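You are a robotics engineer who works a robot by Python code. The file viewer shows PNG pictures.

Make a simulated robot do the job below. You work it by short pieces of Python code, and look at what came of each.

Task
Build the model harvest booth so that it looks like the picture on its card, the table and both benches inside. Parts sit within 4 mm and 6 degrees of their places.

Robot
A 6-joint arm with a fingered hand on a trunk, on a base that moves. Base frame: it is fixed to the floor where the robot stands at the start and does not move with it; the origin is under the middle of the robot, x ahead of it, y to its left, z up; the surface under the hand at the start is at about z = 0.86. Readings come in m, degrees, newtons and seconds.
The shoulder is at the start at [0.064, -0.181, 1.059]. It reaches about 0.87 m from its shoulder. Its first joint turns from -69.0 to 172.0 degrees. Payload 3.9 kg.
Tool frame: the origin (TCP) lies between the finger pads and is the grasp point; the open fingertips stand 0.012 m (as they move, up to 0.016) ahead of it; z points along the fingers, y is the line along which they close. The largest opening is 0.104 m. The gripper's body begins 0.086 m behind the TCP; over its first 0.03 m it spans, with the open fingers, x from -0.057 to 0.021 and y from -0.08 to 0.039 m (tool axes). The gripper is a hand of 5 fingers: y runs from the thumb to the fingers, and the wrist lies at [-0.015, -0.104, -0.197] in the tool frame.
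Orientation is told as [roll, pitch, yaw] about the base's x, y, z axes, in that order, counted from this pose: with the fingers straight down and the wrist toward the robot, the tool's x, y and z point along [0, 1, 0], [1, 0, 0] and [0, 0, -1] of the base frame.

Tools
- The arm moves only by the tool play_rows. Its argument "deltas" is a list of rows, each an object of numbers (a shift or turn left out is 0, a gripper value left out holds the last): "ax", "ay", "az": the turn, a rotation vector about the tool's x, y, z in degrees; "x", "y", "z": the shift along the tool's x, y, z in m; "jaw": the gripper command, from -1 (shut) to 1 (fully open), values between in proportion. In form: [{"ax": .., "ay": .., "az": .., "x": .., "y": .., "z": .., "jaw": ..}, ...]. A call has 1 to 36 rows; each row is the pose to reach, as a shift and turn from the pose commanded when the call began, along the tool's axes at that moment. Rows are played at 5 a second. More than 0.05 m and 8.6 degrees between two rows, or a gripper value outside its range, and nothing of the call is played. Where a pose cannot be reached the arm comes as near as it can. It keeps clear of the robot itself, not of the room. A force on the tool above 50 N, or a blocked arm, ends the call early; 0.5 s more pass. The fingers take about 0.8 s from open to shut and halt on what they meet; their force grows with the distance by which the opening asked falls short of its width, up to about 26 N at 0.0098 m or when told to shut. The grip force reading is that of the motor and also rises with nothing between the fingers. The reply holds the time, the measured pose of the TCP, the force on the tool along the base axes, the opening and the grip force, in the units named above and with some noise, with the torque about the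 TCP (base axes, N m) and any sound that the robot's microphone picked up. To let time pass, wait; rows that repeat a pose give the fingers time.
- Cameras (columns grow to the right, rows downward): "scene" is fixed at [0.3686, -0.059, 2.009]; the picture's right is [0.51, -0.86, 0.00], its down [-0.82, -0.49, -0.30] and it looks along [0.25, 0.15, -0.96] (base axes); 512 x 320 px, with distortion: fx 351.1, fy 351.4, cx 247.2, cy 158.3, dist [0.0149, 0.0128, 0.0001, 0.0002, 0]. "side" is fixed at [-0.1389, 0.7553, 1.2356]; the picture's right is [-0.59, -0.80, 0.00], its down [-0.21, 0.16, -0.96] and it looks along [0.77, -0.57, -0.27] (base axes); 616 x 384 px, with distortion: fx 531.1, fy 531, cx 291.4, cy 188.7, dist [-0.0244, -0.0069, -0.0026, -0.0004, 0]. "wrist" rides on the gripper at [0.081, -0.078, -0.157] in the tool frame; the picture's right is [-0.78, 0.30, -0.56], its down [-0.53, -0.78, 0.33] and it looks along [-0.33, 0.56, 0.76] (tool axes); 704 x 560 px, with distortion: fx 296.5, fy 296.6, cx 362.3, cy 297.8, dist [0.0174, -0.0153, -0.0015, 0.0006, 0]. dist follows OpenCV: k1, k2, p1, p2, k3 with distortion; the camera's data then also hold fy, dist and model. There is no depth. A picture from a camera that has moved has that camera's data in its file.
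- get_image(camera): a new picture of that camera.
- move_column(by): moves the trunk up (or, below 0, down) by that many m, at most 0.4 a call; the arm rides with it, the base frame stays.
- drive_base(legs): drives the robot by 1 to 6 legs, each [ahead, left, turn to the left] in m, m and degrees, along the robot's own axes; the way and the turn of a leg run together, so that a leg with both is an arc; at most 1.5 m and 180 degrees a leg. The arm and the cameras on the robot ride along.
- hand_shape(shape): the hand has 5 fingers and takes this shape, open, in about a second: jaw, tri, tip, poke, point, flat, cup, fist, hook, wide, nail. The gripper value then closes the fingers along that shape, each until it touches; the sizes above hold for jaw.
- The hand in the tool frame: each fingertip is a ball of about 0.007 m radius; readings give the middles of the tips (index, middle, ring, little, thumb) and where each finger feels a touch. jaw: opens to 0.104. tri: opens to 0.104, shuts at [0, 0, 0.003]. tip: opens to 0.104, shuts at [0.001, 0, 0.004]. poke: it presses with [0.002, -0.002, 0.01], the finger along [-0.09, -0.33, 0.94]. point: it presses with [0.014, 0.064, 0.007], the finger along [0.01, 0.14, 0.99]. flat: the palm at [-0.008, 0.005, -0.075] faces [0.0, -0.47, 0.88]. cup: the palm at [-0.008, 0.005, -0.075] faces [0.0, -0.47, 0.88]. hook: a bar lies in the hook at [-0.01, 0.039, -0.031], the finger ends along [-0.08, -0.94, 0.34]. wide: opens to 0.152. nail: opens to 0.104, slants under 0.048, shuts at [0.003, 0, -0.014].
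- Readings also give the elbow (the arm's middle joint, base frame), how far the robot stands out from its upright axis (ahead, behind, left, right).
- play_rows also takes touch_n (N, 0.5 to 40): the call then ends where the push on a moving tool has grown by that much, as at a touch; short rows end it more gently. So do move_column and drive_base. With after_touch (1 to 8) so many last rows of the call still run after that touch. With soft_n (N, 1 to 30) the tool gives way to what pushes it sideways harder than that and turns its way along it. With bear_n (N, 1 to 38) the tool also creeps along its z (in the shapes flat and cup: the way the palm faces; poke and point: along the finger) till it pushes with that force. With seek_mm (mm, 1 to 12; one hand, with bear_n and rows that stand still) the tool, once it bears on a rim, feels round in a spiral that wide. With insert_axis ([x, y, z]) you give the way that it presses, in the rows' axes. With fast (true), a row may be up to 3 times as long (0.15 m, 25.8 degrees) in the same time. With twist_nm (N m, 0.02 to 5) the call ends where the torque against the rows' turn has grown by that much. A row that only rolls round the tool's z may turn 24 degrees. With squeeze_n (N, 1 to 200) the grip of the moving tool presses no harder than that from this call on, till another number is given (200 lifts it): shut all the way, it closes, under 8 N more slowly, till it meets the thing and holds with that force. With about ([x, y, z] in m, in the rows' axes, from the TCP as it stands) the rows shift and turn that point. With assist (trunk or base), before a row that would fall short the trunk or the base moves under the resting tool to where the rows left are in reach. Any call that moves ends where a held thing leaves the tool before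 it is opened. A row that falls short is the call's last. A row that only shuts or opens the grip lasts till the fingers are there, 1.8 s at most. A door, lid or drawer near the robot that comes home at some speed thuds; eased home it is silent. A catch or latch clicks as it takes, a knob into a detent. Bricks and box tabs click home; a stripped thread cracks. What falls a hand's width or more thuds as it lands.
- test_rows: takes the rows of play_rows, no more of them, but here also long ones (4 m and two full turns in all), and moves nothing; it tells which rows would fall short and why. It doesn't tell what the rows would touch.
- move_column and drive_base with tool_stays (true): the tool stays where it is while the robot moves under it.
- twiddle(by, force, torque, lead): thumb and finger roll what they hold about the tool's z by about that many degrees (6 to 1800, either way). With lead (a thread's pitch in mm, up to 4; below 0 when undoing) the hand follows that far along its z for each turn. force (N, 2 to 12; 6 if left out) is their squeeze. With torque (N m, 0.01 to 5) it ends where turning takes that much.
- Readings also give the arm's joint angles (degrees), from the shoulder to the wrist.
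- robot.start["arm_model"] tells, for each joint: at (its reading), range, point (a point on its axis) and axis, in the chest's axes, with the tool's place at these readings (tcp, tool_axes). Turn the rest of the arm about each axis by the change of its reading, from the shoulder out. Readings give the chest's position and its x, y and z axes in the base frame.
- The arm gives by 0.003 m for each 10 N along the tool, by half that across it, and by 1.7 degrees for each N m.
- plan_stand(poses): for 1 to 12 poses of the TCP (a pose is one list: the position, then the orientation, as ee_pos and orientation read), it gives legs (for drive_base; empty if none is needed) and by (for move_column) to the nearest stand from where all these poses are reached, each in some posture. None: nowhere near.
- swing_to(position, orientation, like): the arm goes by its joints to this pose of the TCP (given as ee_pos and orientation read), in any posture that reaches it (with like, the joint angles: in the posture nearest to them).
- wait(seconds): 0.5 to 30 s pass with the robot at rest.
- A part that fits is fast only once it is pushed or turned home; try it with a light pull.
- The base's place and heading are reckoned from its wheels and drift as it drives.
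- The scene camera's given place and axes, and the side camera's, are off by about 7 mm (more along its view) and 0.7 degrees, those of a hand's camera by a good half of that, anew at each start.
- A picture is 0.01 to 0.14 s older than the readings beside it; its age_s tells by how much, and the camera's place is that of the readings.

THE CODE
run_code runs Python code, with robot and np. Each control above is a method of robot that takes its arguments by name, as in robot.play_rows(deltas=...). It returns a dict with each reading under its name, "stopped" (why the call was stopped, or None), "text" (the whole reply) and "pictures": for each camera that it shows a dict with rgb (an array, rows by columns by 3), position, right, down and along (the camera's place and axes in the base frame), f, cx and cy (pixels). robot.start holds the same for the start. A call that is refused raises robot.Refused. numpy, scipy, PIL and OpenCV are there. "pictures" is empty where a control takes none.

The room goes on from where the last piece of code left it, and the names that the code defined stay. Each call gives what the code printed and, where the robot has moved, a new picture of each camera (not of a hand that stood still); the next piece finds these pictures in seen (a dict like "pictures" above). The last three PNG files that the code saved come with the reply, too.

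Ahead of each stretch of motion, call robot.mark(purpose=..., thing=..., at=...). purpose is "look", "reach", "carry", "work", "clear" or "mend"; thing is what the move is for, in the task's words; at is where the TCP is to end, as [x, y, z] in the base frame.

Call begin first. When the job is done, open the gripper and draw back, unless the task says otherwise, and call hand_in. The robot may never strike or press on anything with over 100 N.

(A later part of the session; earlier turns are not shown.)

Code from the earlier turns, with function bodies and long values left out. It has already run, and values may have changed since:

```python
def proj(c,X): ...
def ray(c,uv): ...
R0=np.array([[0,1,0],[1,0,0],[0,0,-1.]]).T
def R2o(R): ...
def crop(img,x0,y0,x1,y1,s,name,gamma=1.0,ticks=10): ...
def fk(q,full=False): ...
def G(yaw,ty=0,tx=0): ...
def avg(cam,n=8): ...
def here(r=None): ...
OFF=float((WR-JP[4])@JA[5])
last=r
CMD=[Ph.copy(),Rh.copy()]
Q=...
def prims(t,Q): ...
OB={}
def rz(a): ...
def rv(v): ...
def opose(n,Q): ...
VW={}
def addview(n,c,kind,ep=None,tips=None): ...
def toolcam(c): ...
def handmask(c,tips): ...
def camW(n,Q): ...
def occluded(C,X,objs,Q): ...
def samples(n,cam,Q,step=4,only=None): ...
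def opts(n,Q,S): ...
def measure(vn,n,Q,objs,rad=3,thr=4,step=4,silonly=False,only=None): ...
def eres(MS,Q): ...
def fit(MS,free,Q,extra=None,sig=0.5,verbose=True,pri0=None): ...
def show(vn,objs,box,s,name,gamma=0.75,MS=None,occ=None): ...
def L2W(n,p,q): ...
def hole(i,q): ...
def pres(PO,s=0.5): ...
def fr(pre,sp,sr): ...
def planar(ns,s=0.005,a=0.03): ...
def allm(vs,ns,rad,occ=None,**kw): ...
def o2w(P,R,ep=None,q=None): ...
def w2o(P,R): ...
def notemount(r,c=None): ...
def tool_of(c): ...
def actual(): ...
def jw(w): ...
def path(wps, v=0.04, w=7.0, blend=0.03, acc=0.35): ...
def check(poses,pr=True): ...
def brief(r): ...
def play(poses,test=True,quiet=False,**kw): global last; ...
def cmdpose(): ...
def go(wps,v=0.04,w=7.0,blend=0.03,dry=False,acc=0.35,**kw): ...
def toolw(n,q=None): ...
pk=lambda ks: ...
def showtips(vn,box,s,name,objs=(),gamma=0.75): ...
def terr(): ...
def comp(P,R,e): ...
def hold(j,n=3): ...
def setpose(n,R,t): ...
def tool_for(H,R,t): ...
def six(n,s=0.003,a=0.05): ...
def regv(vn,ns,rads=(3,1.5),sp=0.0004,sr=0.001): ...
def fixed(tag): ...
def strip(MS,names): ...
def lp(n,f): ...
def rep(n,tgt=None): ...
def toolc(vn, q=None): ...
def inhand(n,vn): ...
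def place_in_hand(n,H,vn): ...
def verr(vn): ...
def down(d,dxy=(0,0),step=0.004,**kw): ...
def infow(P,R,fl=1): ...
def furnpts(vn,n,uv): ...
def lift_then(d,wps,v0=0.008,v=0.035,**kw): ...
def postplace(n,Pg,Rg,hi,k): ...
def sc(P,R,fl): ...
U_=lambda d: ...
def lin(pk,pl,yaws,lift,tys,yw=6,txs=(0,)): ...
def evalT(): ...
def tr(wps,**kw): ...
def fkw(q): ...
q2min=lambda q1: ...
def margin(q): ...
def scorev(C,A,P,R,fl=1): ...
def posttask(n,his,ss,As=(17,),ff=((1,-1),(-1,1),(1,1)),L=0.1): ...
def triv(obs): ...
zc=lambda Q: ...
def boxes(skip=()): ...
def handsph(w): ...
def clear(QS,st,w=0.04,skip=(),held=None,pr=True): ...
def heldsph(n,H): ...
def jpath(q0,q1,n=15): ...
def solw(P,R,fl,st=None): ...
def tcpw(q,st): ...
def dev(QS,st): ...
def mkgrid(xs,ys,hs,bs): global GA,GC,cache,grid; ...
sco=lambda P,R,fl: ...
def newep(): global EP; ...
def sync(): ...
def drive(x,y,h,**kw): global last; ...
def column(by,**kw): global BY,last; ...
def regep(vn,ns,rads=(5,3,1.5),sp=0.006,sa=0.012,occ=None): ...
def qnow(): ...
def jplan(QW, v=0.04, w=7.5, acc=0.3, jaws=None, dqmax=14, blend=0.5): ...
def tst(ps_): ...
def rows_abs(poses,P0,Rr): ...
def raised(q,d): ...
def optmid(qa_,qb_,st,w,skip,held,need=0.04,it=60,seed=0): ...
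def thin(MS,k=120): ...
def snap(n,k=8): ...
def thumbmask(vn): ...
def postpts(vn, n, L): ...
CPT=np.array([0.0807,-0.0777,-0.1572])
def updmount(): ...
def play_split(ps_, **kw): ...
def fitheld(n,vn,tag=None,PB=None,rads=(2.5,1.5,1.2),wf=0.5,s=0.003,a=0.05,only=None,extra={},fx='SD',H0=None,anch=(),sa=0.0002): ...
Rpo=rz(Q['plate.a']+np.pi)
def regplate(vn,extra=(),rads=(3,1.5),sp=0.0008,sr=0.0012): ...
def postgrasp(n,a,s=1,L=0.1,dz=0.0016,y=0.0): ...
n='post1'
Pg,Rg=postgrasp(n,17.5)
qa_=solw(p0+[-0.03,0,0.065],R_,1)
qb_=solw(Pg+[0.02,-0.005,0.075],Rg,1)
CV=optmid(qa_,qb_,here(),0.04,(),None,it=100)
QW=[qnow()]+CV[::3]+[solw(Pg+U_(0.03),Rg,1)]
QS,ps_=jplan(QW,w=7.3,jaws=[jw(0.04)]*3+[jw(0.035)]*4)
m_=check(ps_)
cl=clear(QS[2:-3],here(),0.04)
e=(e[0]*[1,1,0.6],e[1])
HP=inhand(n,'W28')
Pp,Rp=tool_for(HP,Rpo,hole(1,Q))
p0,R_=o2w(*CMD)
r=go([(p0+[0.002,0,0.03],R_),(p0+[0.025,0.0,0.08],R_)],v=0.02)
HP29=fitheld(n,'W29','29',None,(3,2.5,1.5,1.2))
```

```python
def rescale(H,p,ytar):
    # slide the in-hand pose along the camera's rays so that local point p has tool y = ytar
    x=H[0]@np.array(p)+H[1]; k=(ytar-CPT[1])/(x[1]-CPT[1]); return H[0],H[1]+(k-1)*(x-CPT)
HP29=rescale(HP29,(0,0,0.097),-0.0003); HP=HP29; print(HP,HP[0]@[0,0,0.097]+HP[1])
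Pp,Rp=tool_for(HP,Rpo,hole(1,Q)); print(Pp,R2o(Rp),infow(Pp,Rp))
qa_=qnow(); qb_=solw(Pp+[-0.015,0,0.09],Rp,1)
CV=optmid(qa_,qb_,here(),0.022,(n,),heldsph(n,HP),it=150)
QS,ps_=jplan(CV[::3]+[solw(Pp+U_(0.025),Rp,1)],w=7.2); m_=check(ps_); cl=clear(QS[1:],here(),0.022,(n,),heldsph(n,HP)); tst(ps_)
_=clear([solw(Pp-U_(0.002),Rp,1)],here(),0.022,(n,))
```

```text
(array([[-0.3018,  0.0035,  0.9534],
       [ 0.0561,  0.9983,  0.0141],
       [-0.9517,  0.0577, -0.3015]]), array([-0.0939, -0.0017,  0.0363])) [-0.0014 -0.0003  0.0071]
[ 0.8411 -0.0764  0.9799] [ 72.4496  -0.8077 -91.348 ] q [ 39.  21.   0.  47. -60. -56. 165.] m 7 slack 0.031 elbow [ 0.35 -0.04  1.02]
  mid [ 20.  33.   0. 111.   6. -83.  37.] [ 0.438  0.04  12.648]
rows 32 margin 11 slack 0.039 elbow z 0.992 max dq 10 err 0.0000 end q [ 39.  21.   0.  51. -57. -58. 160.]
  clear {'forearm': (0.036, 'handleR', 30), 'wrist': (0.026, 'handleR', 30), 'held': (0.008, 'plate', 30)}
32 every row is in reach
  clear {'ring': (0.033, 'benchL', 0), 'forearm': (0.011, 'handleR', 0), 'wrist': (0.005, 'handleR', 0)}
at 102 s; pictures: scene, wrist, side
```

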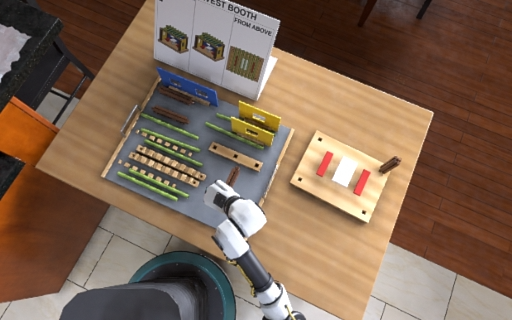

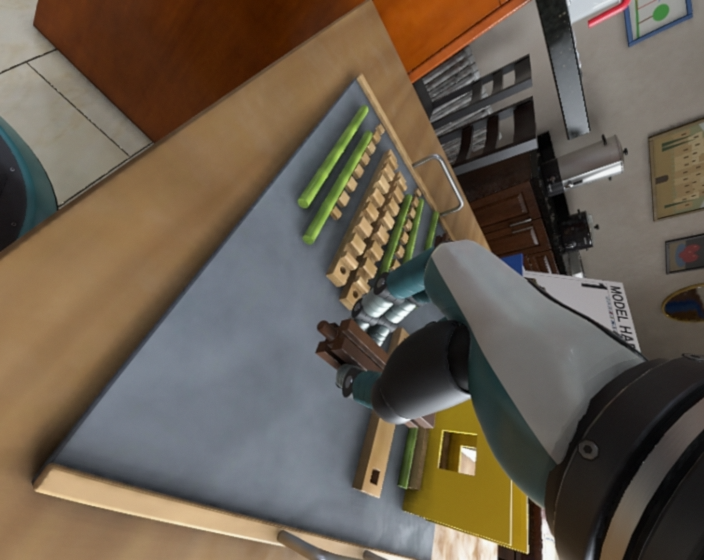

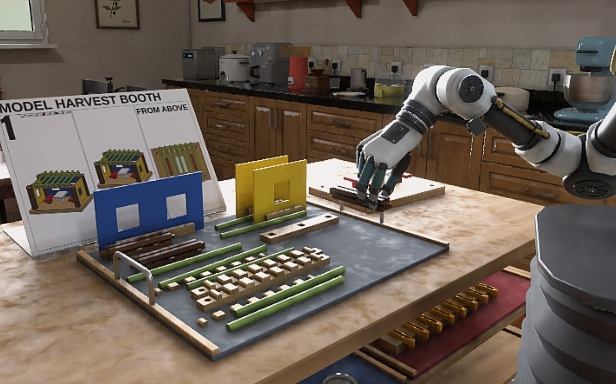

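```python
import inspect, time
from PIL import Image
a=avg('scene',4); b=avg('side',4)
print(type(a))
def _im(a):
    return a['rgb'] if isinstance(a,dict) else (a[0] if isinstance(a,tuple) else a)
A=np.asarray(_im(a)); B=np.asarray(_im(b))
print(A.shape,B.shape)
Image.fromarray(np.clip(A,0,255).astype(np.uint8)).resize((1536,960),Image.BICUBIC).save('s.png')
Image.fromarray(np.clip(B,0,255).astype(np.uint8)).resize((1540,960),Image.BICUBIC).save('d.png')
import dis
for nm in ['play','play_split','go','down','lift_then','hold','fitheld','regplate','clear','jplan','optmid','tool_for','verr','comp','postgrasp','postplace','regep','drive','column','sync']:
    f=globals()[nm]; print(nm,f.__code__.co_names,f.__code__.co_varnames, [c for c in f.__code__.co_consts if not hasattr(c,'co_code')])
```

```text
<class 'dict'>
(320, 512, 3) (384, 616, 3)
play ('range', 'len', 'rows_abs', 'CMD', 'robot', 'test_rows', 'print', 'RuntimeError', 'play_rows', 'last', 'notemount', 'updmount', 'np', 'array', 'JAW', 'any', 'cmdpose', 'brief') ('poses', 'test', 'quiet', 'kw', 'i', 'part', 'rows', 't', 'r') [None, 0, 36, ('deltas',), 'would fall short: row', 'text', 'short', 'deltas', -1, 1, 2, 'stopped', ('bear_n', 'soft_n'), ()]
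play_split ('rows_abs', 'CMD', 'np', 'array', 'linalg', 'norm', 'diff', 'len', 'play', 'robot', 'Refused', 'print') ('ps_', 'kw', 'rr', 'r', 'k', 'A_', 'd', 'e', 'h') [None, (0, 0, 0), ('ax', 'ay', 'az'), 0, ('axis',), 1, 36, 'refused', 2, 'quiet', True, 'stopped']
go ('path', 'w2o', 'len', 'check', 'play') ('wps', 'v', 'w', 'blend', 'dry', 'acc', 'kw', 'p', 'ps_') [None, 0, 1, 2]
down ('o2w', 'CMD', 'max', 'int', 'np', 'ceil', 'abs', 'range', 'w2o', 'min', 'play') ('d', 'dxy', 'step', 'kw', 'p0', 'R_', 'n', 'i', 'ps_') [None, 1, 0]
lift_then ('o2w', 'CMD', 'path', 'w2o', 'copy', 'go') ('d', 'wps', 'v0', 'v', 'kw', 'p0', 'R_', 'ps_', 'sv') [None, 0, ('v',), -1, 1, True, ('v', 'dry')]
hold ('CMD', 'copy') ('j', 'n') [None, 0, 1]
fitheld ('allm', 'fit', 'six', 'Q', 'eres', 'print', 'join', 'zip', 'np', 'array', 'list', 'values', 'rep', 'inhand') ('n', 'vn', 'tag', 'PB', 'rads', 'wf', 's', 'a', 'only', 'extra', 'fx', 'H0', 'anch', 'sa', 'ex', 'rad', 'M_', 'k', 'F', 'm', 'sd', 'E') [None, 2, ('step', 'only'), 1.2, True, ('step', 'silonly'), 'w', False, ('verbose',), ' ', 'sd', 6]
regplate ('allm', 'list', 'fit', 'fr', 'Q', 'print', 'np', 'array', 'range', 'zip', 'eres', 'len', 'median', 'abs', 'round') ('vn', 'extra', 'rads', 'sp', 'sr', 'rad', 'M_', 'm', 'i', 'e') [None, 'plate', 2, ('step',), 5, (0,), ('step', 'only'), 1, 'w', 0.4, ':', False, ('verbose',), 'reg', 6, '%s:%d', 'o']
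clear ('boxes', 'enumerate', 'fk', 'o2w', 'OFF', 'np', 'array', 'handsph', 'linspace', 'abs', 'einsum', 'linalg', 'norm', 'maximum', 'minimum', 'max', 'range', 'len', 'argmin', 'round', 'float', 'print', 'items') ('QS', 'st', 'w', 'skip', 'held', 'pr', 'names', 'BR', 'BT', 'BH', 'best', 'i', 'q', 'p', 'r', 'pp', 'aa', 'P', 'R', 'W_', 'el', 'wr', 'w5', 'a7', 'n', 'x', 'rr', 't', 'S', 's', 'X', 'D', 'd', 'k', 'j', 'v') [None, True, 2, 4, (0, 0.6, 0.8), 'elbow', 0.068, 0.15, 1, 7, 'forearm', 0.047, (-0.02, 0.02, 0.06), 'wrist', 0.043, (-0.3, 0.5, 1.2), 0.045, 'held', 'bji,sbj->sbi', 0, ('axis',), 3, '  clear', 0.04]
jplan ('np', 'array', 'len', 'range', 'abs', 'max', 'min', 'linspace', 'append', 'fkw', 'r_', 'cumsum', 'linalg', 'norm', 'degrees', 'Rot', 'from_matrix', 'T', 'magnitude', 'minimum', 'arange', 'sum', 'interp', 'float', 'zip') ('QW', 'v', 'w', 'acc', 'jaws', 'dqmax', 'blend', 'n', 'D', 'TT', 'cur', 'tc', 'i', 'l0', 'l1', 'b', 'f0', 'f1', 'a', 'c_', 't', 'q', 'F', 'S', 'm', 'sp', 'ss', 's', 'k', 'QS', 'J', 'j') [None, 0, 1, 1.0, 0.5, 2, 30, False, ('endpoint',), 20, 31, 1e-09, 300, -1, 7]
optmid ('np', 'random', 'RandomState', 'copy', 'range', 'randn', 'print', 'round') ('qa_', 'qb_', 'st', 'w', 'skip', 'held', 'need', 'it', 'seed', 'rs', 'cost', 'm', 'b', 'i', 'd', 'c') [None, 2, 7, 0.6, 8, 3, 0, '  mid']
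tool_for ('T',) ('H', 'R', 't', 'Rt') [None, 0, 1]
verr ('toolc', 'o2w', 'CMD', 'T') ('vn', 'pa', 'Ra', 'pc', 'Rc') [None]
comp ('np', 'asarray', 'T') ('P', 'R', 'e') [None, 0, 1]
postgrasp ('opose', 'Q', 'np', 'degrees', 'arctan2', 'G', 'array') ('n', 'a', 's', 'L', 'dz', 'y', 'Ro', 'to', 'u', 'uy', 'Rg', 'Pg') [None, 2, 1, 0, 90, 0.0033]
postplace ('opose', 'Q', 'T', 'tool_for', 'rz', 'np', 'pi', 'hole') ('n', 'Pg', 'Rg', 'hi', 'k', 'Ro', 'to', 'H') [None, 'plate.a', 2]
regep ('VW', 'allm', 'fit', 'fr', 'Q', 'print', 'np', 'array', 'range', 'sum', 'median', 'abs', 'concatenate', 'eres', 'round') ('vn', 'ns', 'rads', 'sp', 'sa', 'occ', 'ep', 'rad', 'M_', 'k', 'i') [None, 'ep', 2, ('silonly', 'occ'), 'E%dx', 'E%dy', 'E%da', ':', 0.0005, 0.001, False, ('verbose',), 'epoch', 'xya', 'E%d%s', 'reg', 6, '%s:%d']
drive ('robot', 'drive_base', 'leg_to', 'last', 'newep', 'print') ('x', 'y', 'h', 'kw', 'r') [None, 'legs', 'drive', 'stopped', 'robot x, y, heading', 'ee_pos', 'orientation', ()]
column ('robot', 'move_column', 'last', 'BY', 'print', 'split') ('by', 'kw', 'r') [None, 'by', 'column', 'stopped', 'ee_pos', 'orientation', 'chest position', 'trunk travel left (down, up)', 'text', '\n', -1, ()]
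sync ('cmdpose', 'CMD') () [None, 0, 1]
at 102 s; pictures: s.png, d.png
```

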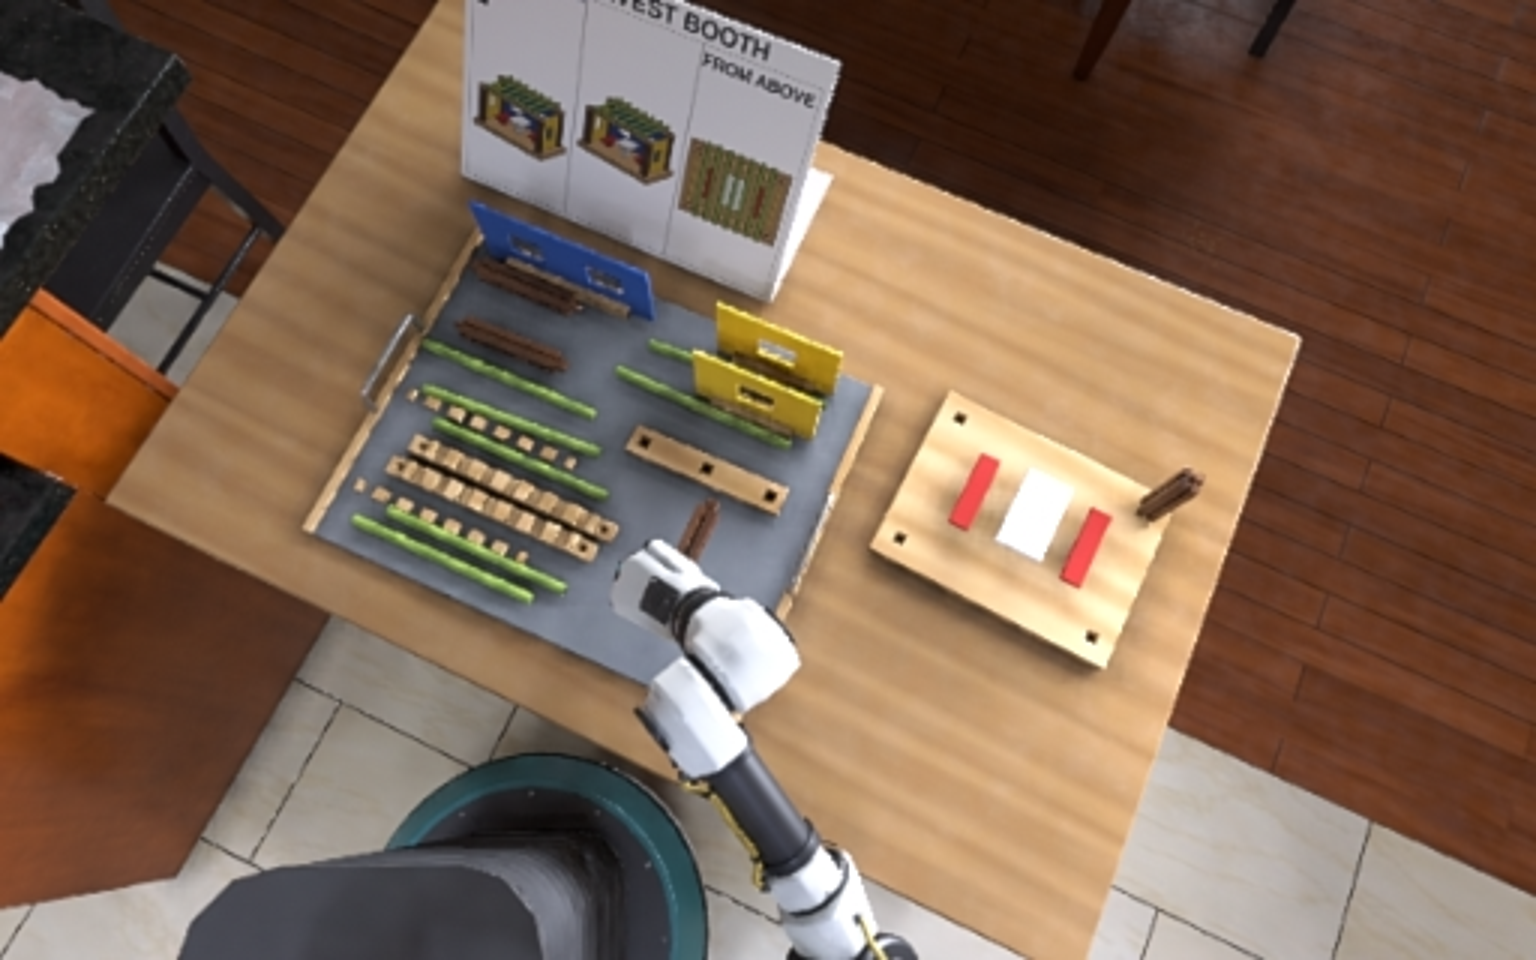

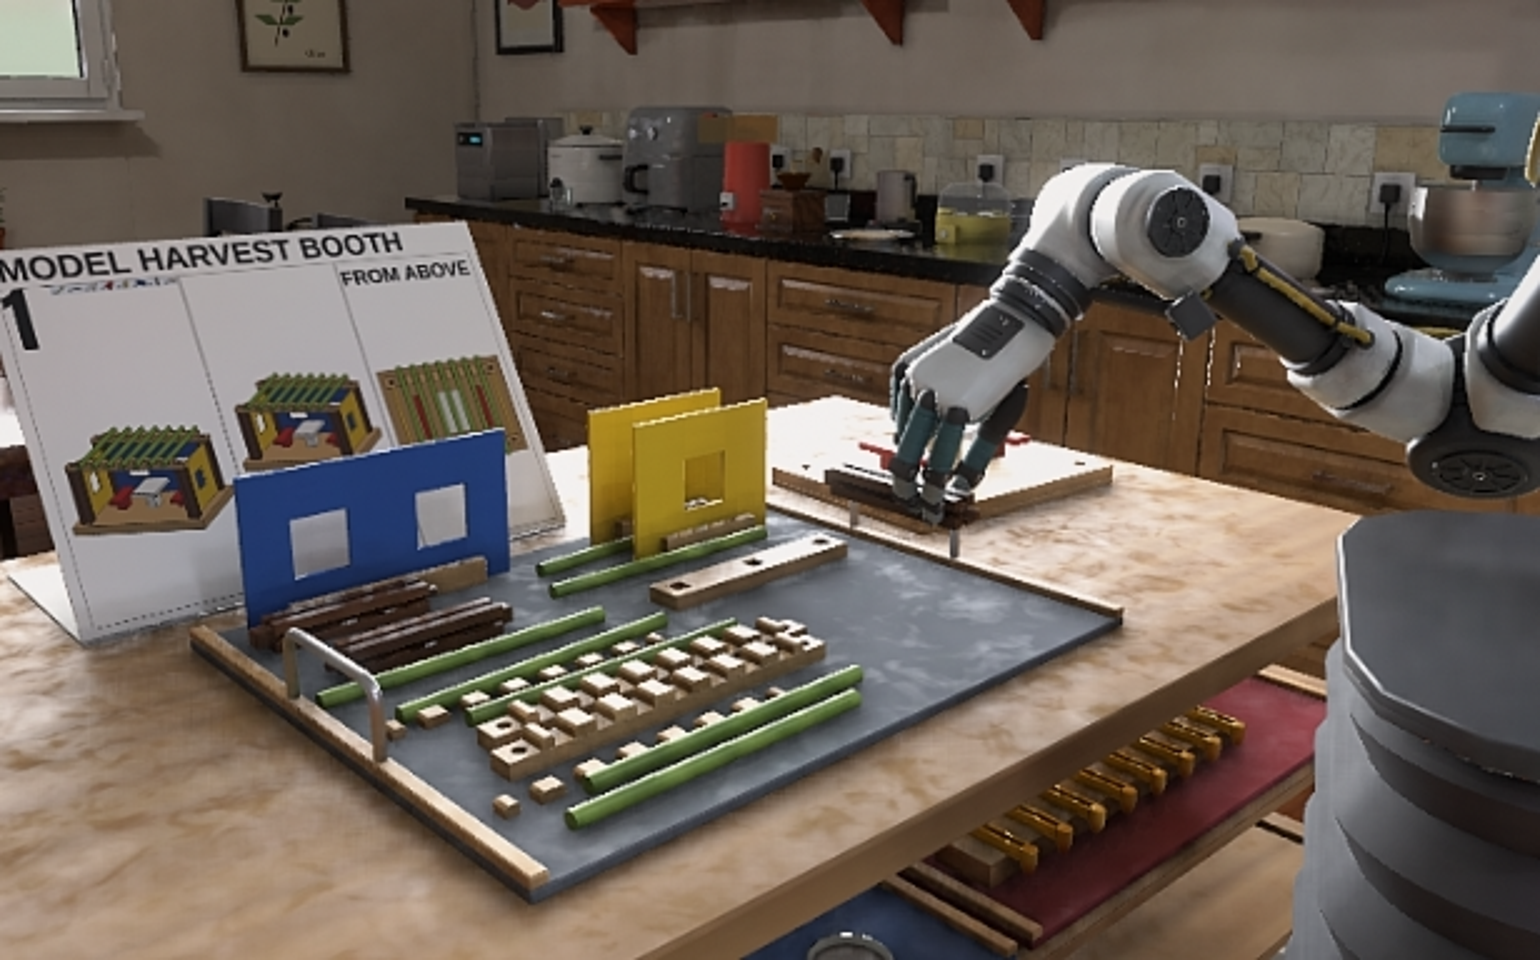

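```python
r=play_split(ps_)
print(last['text'])
snap('W30')
fixed('30')
print([k for k in VW][-6:])
```

```text
{'stopped': None, 'clock': 109.5, 'ee_pos': [0.842, -0.0895, 1.0061], 'orientation': [72.6, -0.6, -91.9], 'ft_force': [0.6, 0.9, -0.3], 'torque': [-0.02, 0.05, 0.03], 'gripper_width': 0.0142, 'grasp_force': 12.4}
fingertips: [[0.009, 0.014, 0.0056], [-0.0078, 0.0147, 0.0042], [-0.0254, -0.0039, -0.0665], [-0.0372, -0.0049, -0.0713], [0.001, -0.0163, 0.0029]]
touch: [[0.0094, 0.0106, 0.0046], [-0.0074, 0.0102, 0.0043], -, -, [0.0011, -0.0124, 0.0024]]
joints allow a turn about the tool's z of: [40.0, -100.0]
clock: 109.5
ee_pos: [0.842, -0.0895, 1.0061]
orientation: [72.6, -0.6, -91.9]
ft_force: [0.6, 0.9, -0.3]
torque: [-0.02, 0.05, 0.03]
gripper_width: 0.0142
grasp_force: 12.4
shape: tri
fingertips: [[0.009, 0.014, 0.0056], [-0.0078, 0.0147, 0.0042], [-0.0254, -0.0039, -0.0665], [-0.0372, -0.0049, -0.0713], [0.001, -0.0163, 0.0029]]
touch: [[0.0094, 0.0106, 0.0046], [-0.0074, 0.0102, 0.0043], -, -, [0.0011, -0.0124, 0.0024]]
joint angles: [37.9, 21.4, 0.0, 53.4, -56.5, -59.0, 159.0]
elbow: [0.353, -0.0403, 1.0142]
joints allow a turn about the tool's z of: [40.0, -100.0]
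trunk travel left (down, up): [-0.35, 0.107]
robot x, y, heading: [0.0063, 0.109, 30.1]
stands out: [0.648, 0.326, 0.292, 0.62]
chest position: [-0.0069, 0.0959, 1.2463]
chest axes: [[0.8664, 0.4983, -0.0332], [-0.4985, 0.8669, 0.0033], [0.0305, 0.0137, 0.9994]]
['W29', 'S29', 'D29', 'W30', 'S30', 'D30']
at 110 s; pictures: scene, wrist, side
```

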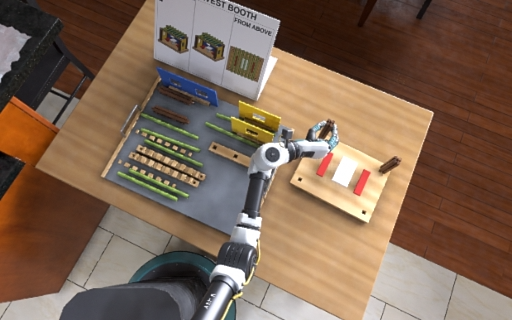

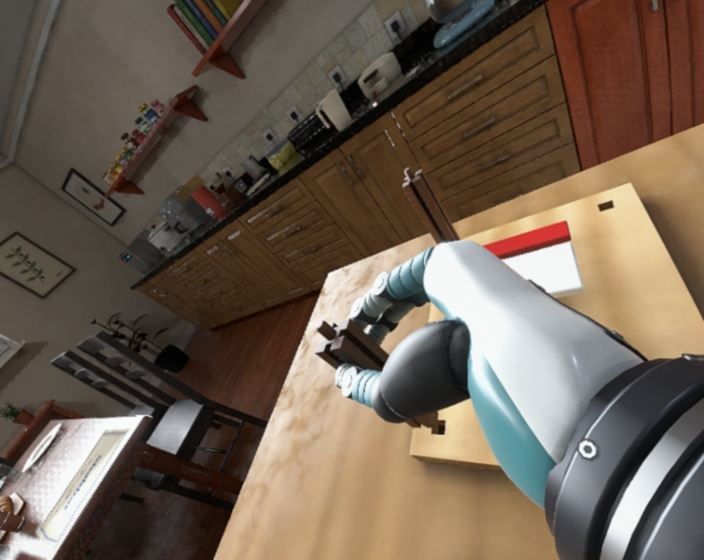

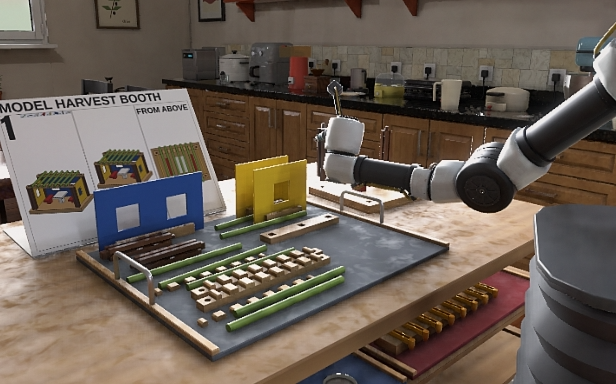

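```python
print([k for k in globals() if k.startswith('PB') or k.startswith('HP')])
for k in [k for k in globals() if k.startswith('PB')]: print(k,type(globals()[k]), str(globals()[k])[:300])
print(VW['W30'].keys())
place_in_hand(n,HP29,'W30')
m=thumbmask('W30')
print(type(m))
show('W30',['plate','post1','post2','benchL','table','benchR'],(300,150,704,500),3,'a.png')
show('D30',['plate','post1'],(280,90,460,240),7,'b.png')
show('S30',['plate','post1','post2'],(250,100,420,230),7,'c.png')
```

```text
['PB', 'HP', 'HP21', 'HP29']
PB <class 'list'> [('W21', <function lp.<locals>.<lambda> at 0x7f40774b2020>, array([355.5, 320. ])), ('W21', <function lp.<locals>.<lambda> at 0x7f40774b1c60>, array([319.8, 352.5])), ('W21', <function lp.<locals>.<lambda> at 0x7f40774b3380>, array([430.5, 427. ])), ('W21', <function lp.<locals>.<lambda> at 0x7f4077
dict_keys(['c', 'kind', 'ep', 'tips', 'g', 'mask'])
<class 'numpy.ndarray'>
at 110 s; pictures: a.png, b.png, c.png
```

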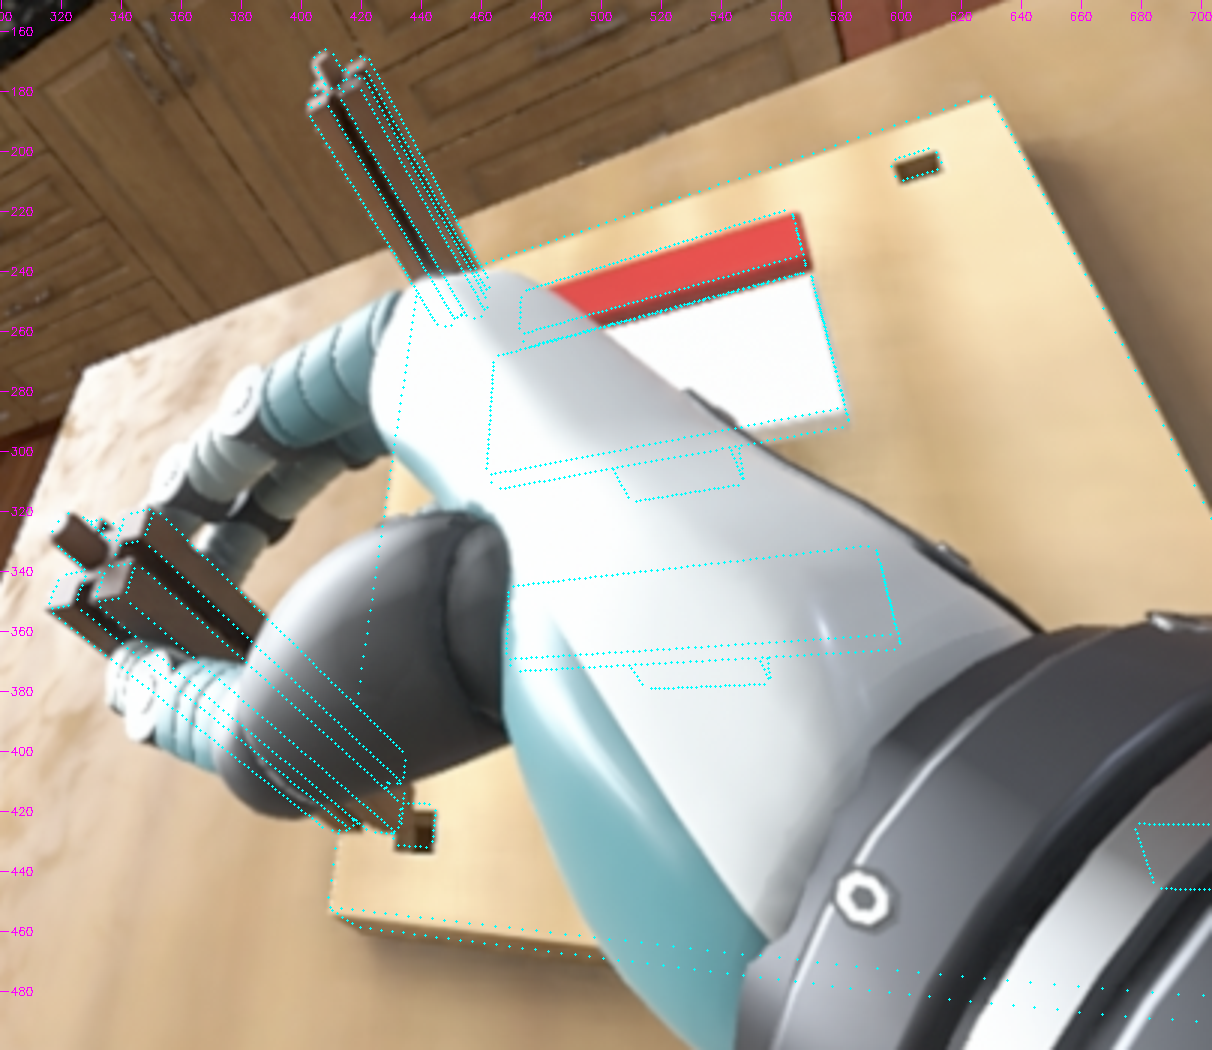

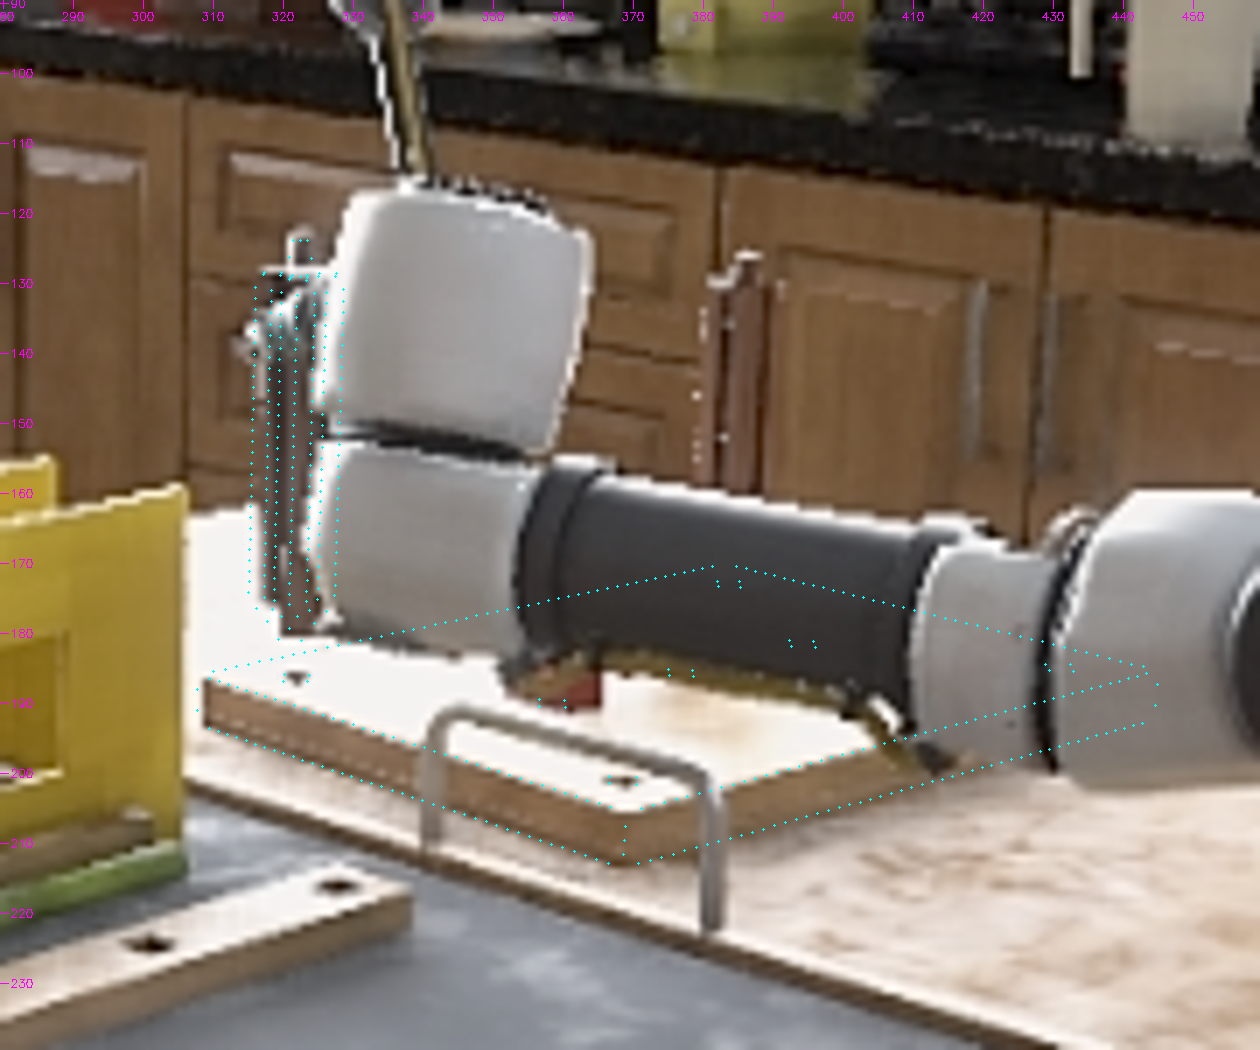

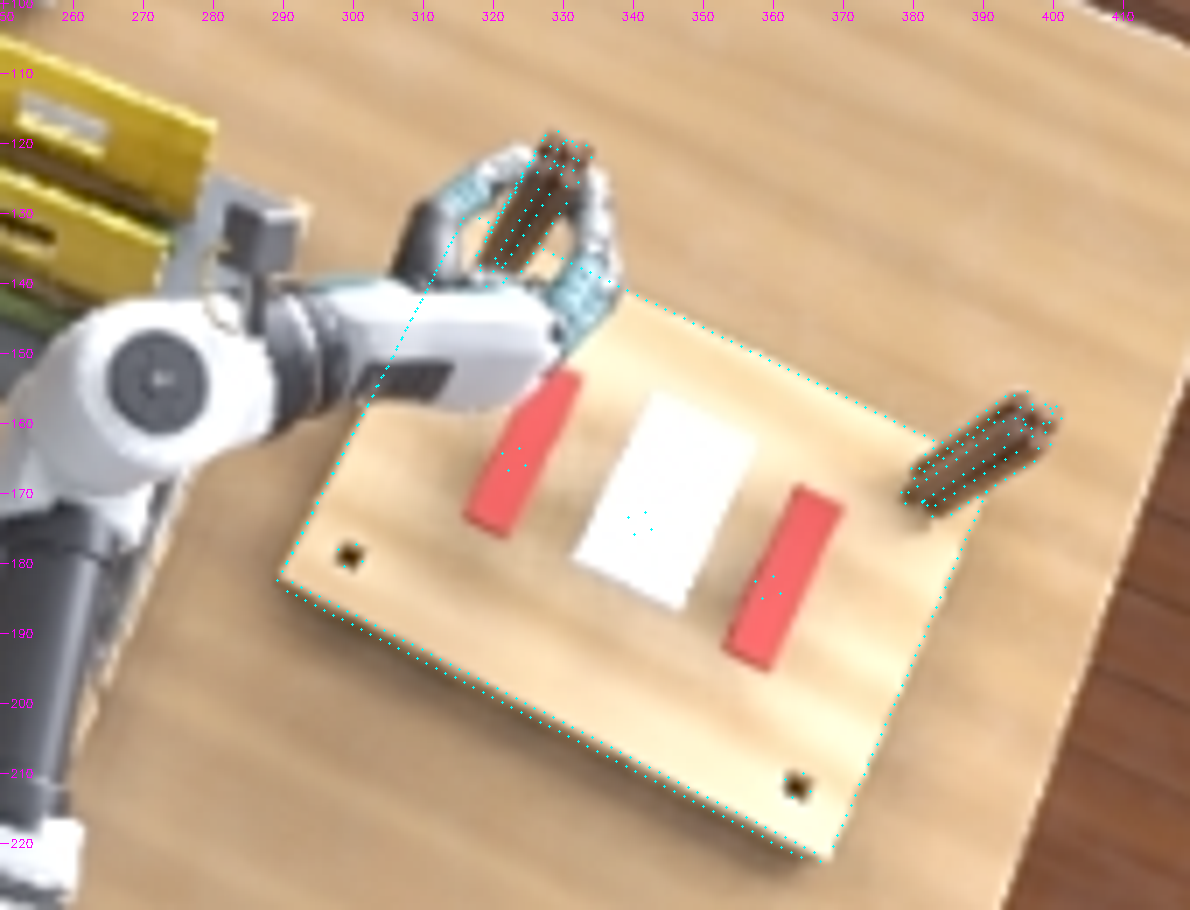

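```python
def projW(vn,X,q=None):
    c=camW(vn,Q if q is None else q)
    return c
c=camW('D30',Q); print(type(c), c.keys() if isinstance(c,dict) else c)
f=fk(qnow(),True); print(type(f),len(f))
for x in f: print(np.round(x,4) if not isinstance(x,list) else [np.round(y,4) for y in x])
print(OFF)
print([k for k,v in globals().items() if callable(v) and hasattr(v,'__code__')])
```

```text
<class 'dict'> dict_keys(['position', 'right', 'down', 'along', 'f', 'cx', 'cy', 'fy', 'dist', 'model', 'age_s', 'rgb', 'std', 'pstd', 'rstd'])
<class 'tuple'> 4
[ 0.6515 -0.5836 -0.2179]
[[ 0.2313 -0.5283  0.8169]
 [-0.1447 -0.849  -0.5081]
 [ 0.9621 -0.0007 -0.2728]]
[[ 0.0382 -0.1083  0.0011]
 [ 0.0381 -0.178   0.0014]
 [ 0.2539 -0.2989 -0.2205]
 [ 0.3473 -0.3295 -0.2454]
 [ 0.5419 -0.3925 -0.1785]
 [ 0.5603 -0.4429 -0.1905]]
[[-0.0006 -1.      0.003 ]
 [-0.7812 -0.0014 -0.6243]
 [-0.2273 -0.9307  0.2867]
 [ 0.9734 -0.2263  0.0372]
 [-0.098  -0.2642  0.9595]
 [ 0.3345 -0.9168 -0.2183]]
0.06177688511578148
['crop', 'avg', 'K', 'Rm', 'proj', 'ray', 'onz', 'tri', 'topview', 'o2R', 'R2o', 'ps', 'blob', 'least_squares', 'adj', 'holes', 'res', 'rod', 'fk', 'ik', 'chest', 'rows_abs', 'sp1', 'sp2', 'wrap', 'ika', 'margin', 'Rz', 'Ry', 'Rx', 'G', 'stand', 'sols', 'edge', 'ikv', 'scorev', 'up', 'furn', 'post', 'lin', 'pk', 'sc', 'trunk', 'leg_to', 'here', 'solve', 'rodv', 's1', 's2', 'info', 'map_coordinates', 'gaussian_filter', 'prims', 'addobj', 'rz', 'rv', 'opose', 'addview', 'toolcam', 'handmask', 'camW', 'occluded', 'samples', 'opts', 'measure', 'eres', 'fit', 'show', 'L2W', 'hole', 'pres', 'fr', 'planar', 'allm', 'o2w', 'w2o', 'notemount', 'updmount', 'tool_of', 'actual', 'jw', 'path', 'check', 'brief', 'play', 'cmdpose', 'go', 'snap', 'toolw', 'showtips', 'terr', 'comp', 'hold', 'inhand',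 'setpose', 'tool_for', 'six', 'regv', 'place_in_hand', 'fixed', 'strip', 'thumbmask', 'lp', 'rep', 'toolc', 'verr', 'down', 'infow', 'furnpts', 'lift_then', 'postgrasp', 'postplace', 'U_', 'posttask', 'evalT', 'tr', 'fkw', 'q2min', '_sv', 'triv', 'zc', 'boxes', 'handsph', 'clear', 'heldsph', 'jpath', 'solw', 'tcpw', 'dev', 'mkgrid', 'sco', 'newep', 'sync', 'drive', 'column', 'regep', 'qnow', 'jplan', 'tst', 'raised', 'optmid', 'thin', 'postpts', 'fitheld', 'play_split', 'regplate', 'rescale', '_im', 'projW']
at 110 s; pictures: none, as the robot has not moved
```

```python
def armw(q=None,st=None):
    q=qnow() if q is None else q
    st=here() if st is None else st
    p,R,pp,aa=fk(q,True)
    return st,p,R,pp,aa
st=here(); print(st)
p,R,pp,aa=fk(qnow(),True)
ppw=[o2w(st[0]+st[1]@x,np.eye(3))[0] for x in pp]
aaw=[o2w(st[0],st[1])[1]@a for a in aa]
print(np.round(ppw,4)); print(np.round(aaw,3))
print(o2w(st[0]+st[1]@p,st[1]@R))
```

```text
(array([-0.0069,  0.0959,  1.2463]), array([[ 0.8664, -0.4985,  0.0305],
       [ 0.4983,  0.8669,  0.0137],
       [-0.0332,  0.0033,  0.9994]]))
[[ 0.0784  0.0247  1.2458]
 [ 0.1137 -0.0354  1.2458]
 [ 0.3542 -0.0331  1.0165]
 [ 0.4494 -0.0123  0.9884]
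 [ 0.6509  0.0331  1.0486]
 [ 0.692  -0.0011  1.0358]]
[[ 0.508 -0.862 -0.   ]
 [-0.691 -0.407 -0.598]
 [ 0.286 -0.913  0.291]
 [ 0.954  0.3    0.004]
 [ 0.079 -0.264  0.961]
 [ 0.747 -0.623 -0.232]]
(array([ 0.8411, -0.0764,  1.0049]), array([[ 0.3018, -0.0235,  0.9531],
       [ 0.0063, -0.9996, -0.0267],
       [ 0.9534,  0.0141, -0.3015]]))
at 110 s; pictures: none, as the robot has not moved
```

```python
def link5(q,st):
    p,R,pp,aa=fk(q,True)
    Rw=o2w(st[0],st[1])[1]
    ppw=[o2w(st[0]+st[1]@x,np.eye(3))[0] for x in pp]; aaw=[Rw@a for a in aa]
    a=aaw[3]; b=aaw[4]
    o=ppw[3]+a*((ppw[4]-ppw[3])@a)
    return o,np.c_[a,np.cross(b,a),b]
q29=np.array([4.1,47.3,134.6,62.8,-80.2,-33.8]); print(qnow())
o0,R0=link5(q29,st); o1,R1=link5(qnow(),st)
def rayw(vn,uv):
    c=camW(vn,Q); d=ray(c,uv); return np.array(c['position']),d/np.linalg.norm(d)
obs=[]
for (o,R_),vn,uv in [((o0,R0),'D29',(476,126.5)),((o1,R1),'D30',(356,186))]:
    C,d=rayw(vn,uv); obs.append((R_.T@(C-o),R_.T@d))
A=sum(np.eye(3)-np.outer(d,d) for C,d in obs); b=sum((np.eye(3)-np.outer(d,d))@C for C,d in obs)
X=np.linalg.solve(A,b); print('box in link5',X,[np.linalg.norm(np.cross(X-C,d)) for C,d in obs], 'now',o1+R1@X)
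print('wrist',o1)
# handle
for a_,b_ in [((343,193),(268,176)),((381,202),(257,204))]:
    print(triv([('D30',a_),('S29',b_)]))
crop(VW['D29']['c']['rgb'],420,70,540,170,8,'a.png')
crop(VW['S29']['c']['rgb'],240,150,300,220,12,'b.png')
crop(VW['S30']['c']['rgb'],230,130,300,230,10,'c.png')
```

```text
[ 38.5482  21.3002   0.      51.559  -57.0918 -58.3404 159.8171]
Traceback (most recent call last):
  File "code85", line 9, in <module>
    o0,R0=link5(q29,st); o1,R1=link5(qnow(),st)
          ~~~~~^^^^^^^^
  File "code85", line 2, in link5
    p,R,pp,aa=fk(q,True)
              ~~^^^^^^^^
  File "code7", line 13, in fk
    Q=rod(a,np.radians(q[i]-qa[i])); R=Q@R; t=Q@(t-p)+p
                       ~^^^
IndexError: index 6 is out of bounds for axis 0 with size 6
at 110 s; pictures: none, as the robot has not moved
```

```python
q29=np.array([4.1,47.3,0,134.6,62.8,-80.2,-33.8]); q30=np.array(last['joint angles'])
o0,R0=link5(q29,st); o1,R1=link5(q30,st)
def rayw(vn,uv):
    c=camW(vn,Q); d=ray(c,uv); return np.array(c['position']),d/np.linalg.norm(d)
obs=[]
for (o,R_),vn,uv in [((o0,R0),'D29',(476,126.5)),((o1,R1),'D30',(356,186))]:
    C,d=rayw(vn,uv); obs.append((R_.T@(C-o),R_.T@d))
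A=sum(np.eye(3)-np.outer(d,d) for C,d in obs); b=sum((np.eye(3)-np.outer(d,d))@C for C,d in obs)
X=np.linalg.solve(A,b); print('box in link5',X,[np.linalg.norm(np.cross(X-C,d)) for C,d in obs], 'now',o1+R1@X)
print('wrist',o1)
print(proj(camW('D30',Q),np.array([o1,o1-0.03*R1[:,2],o1-0.1*R1[:,0],[0.685,0.0035,0.919],[0.565,-0.0095,0.919]])))
print(proj(camW('S30',Q),np.array([o1,o1+R1@X,o1-0.1*R1[:,0],[0.685,0.0035,0.919],[0.565,-0.0095,0.919]])))
crop(VW['D29']['c']['rgb'],420,70,540,170,8,'a.png')
crop(VW['S29']['c']['rgb'],240,150,300,220,12,'b.png')
crop(VW['S30']['c']['rgb'],230,130,300,230,10,'c.png')
```

```text
Traceback (most recent call last):
  File "code86", line 7, in <module>
    C,d=rayw(vn,uv); obs.append((R_.T@(C-o),R_.T@d))
                                            ~~~~^~
ValueError: matmul: Input operand 1 has a mismatch in its core dimension 0, with gufunc signature (n?,k),(k,m?)->(n?,m?) (size 1 is different from 3)
at 110 s; pictures: none, as the robot has not moved
```

```python
def rayw(vn,uv):
    c=camW(vn,Q); d=np.ravel(ray(c,uv)); return np.array(c['position']),d/np.linalg.norm(d)
obs=[]
for (o,R_),vn,uv in [((o0,R0),'D29',(476,126.5)),((o1,R1),'D30',(356,186))]:
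    C,d=rayw(vn,uv); obs.append((R_.T@(C-o),R_.T@d))
A=sum(np.eye(3)-np.outer(d,d) for C,d in obs); b=sum((np.eye(3)-np.outer(d,d))@C for C,d in obs)
X=np.linalg.solve(A,b); print('box in link5',X,[np.linalg.norm(np.cross(X-C,d)) for C,d in obs], 'now',o1+R1@X)
print('wrist',o1)
print(proj(camW('D30',Q),np.array([o1,o1-0.03*R1[:,2],o1-0.1*R1[:,0],[0.685,0.0035,0.919],[0.565,-0.0095,0.919]])))
print(proj(camW('S30',Q),np.array([o1,o1+R1@X,o1-0.1*R1[:,0],[0.685,0.0035,0.919],[0.565,-0.0095,0.919]])))
crop(VW['D29']['c']['rgb'],420,70,540,170,8,'a.png')
crop(VW['S29']['c']['rgb'],240,150,300,220,12,'b.png')
crop(VW['S30']['c']['rgb'],230,130,300,230,10,'c.png')
```

```text
box in link5 [-0.0277 -0.0493 -0.0421] [np.float64(0.006533195094491766), np.float64(0.006533401038198414)] now [0.6295 0.0083 0.9382]
wrist [0.6437 0.0501 0.9931]
[[339.6648 163.4533]
 [336.846  178.0225]
 [384.6895 171.5423]
 [342.025  190.5399]
 [386.8523 202.6071]]
[[260.2982 161.1307]
 [268.8075 176.082 ]
 [253.5527 192.9782]
 [277.9593 163.8732]
 [263.423  197.4283]]
at 110 s; pictures: a.png, b.png, c.png
```

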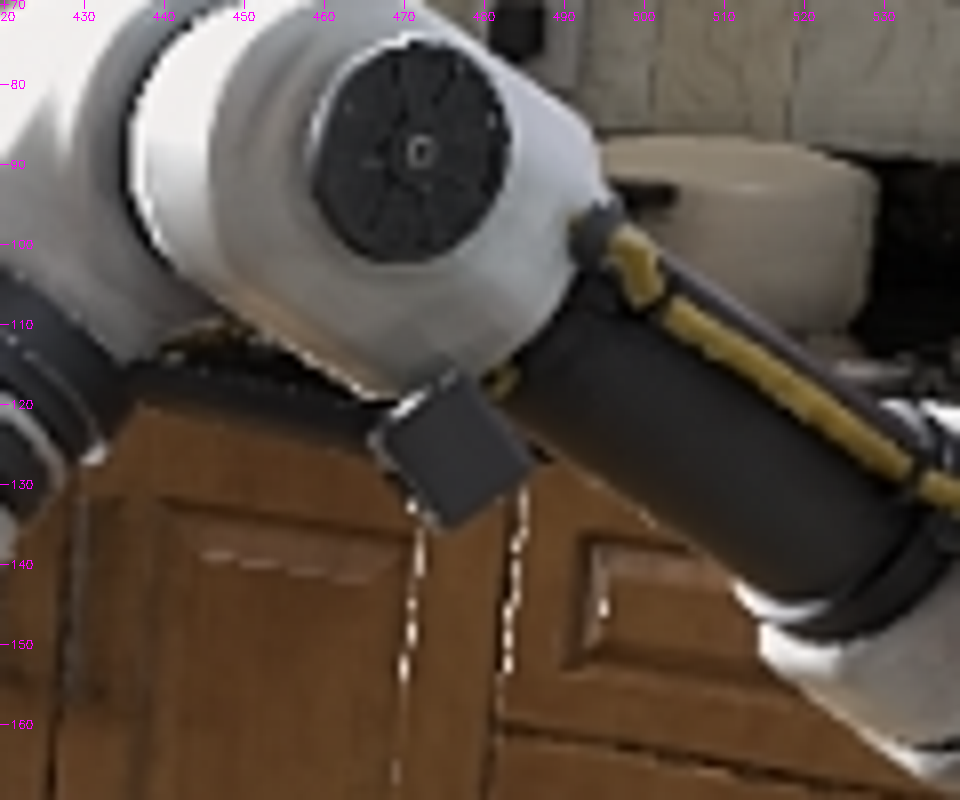

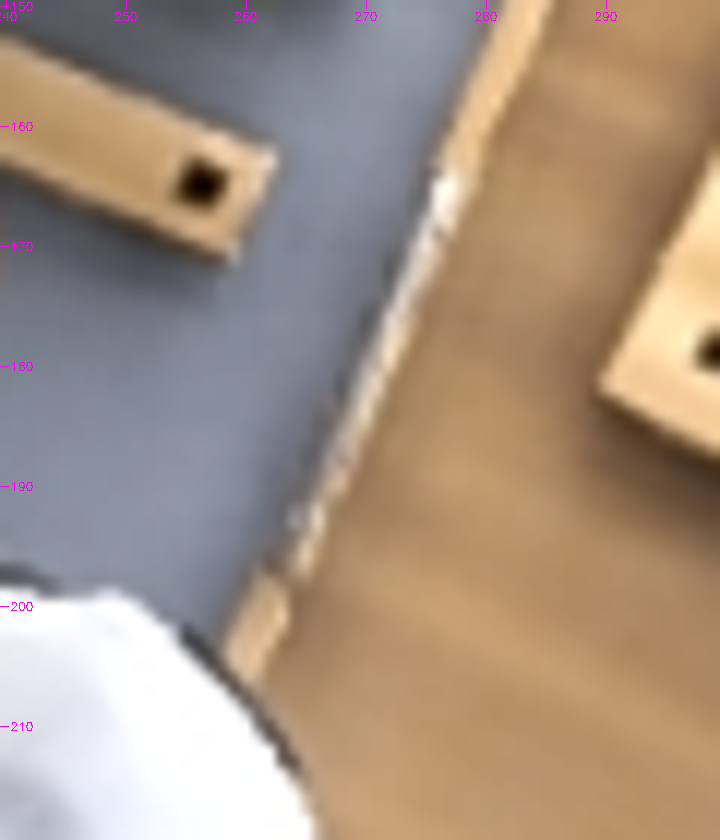

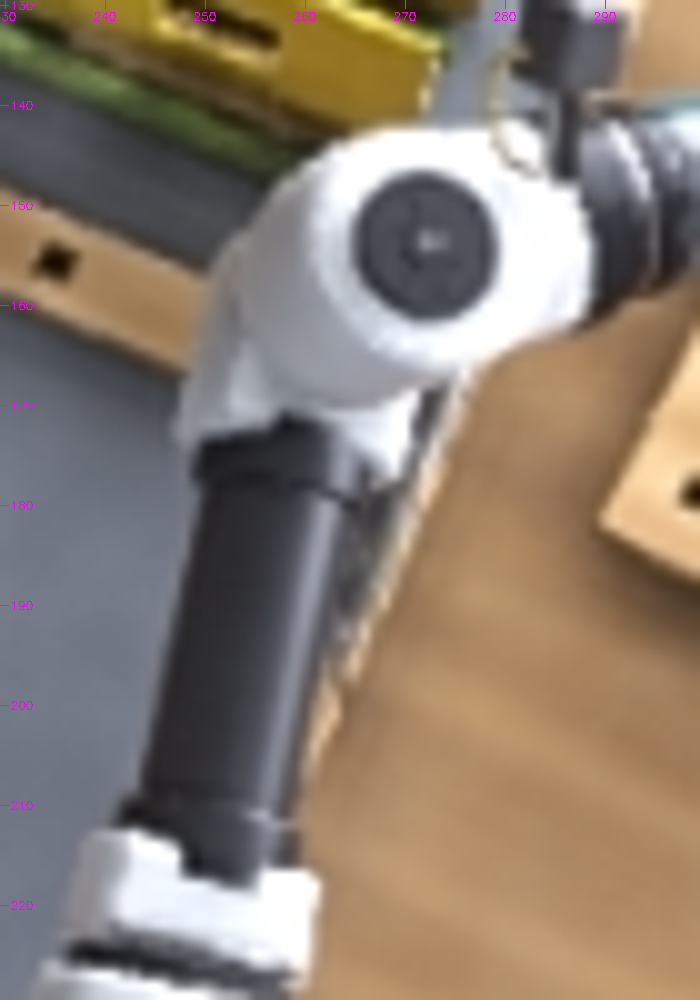

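```python
regplate('W30',extra=('post2',))
H30=fitheld(n,'W30','30',fx='D',H0=HP29,anch=[((0,0,0.1),0.0002)])
print(H30); print(HP29)
rep(n,hole(1,Q))
print(verr('W30'))
show('W30',['plate','post1'],(300,300,480,480),6,'a.png')
show('D30',['plate','post1'],(300,115,345,200),13,'b.png')
```

```text
W30 reg [ 0.0006 -0.0016 -0.0001 -0.0011  0.0001 -0.0003] [('plate', 162, np.float64(0.09)), ('post2', 26, np.float64(0.23))]
W30:91/0.32 D30:80/0.56 sd [0.0004 0.0003 0.0002 0.0111 0.0026 0.0043]
post1 [ 0.8518 -0.0762  0.9047] [  -0.37    1.1  -179.03]
(array([[-0.317 , -0.0045,  0.9484],
       [ 0.04  ,  0.999 ,  0.0181],
       [-0.9476,  0.0436, -0.3165]]), array([-0.0939, -0.0027,  0.0379]))
(array([[-0.3018,  0.0035,  0.9534],
       [ 0.0561,  0.9983,  0.0141],
       [-0.9517,  0.0577, -0.3015]]), array([-0.0939, -0.0017,  0.0363]))
post1 [ 0.8518 -0.0762  0.9047] [  -0.37    1.1  -179.03]
(array([ 0.0026, -0.0012,  0.0007]), array([[ 1.    , -0.0003, -0.0032],
       [ 0.0002,  1.    , -0.0031],
       [ 0.0032,  0.0031,  1.    ]]))
at 110 s; pictures: a.png, b.png
```

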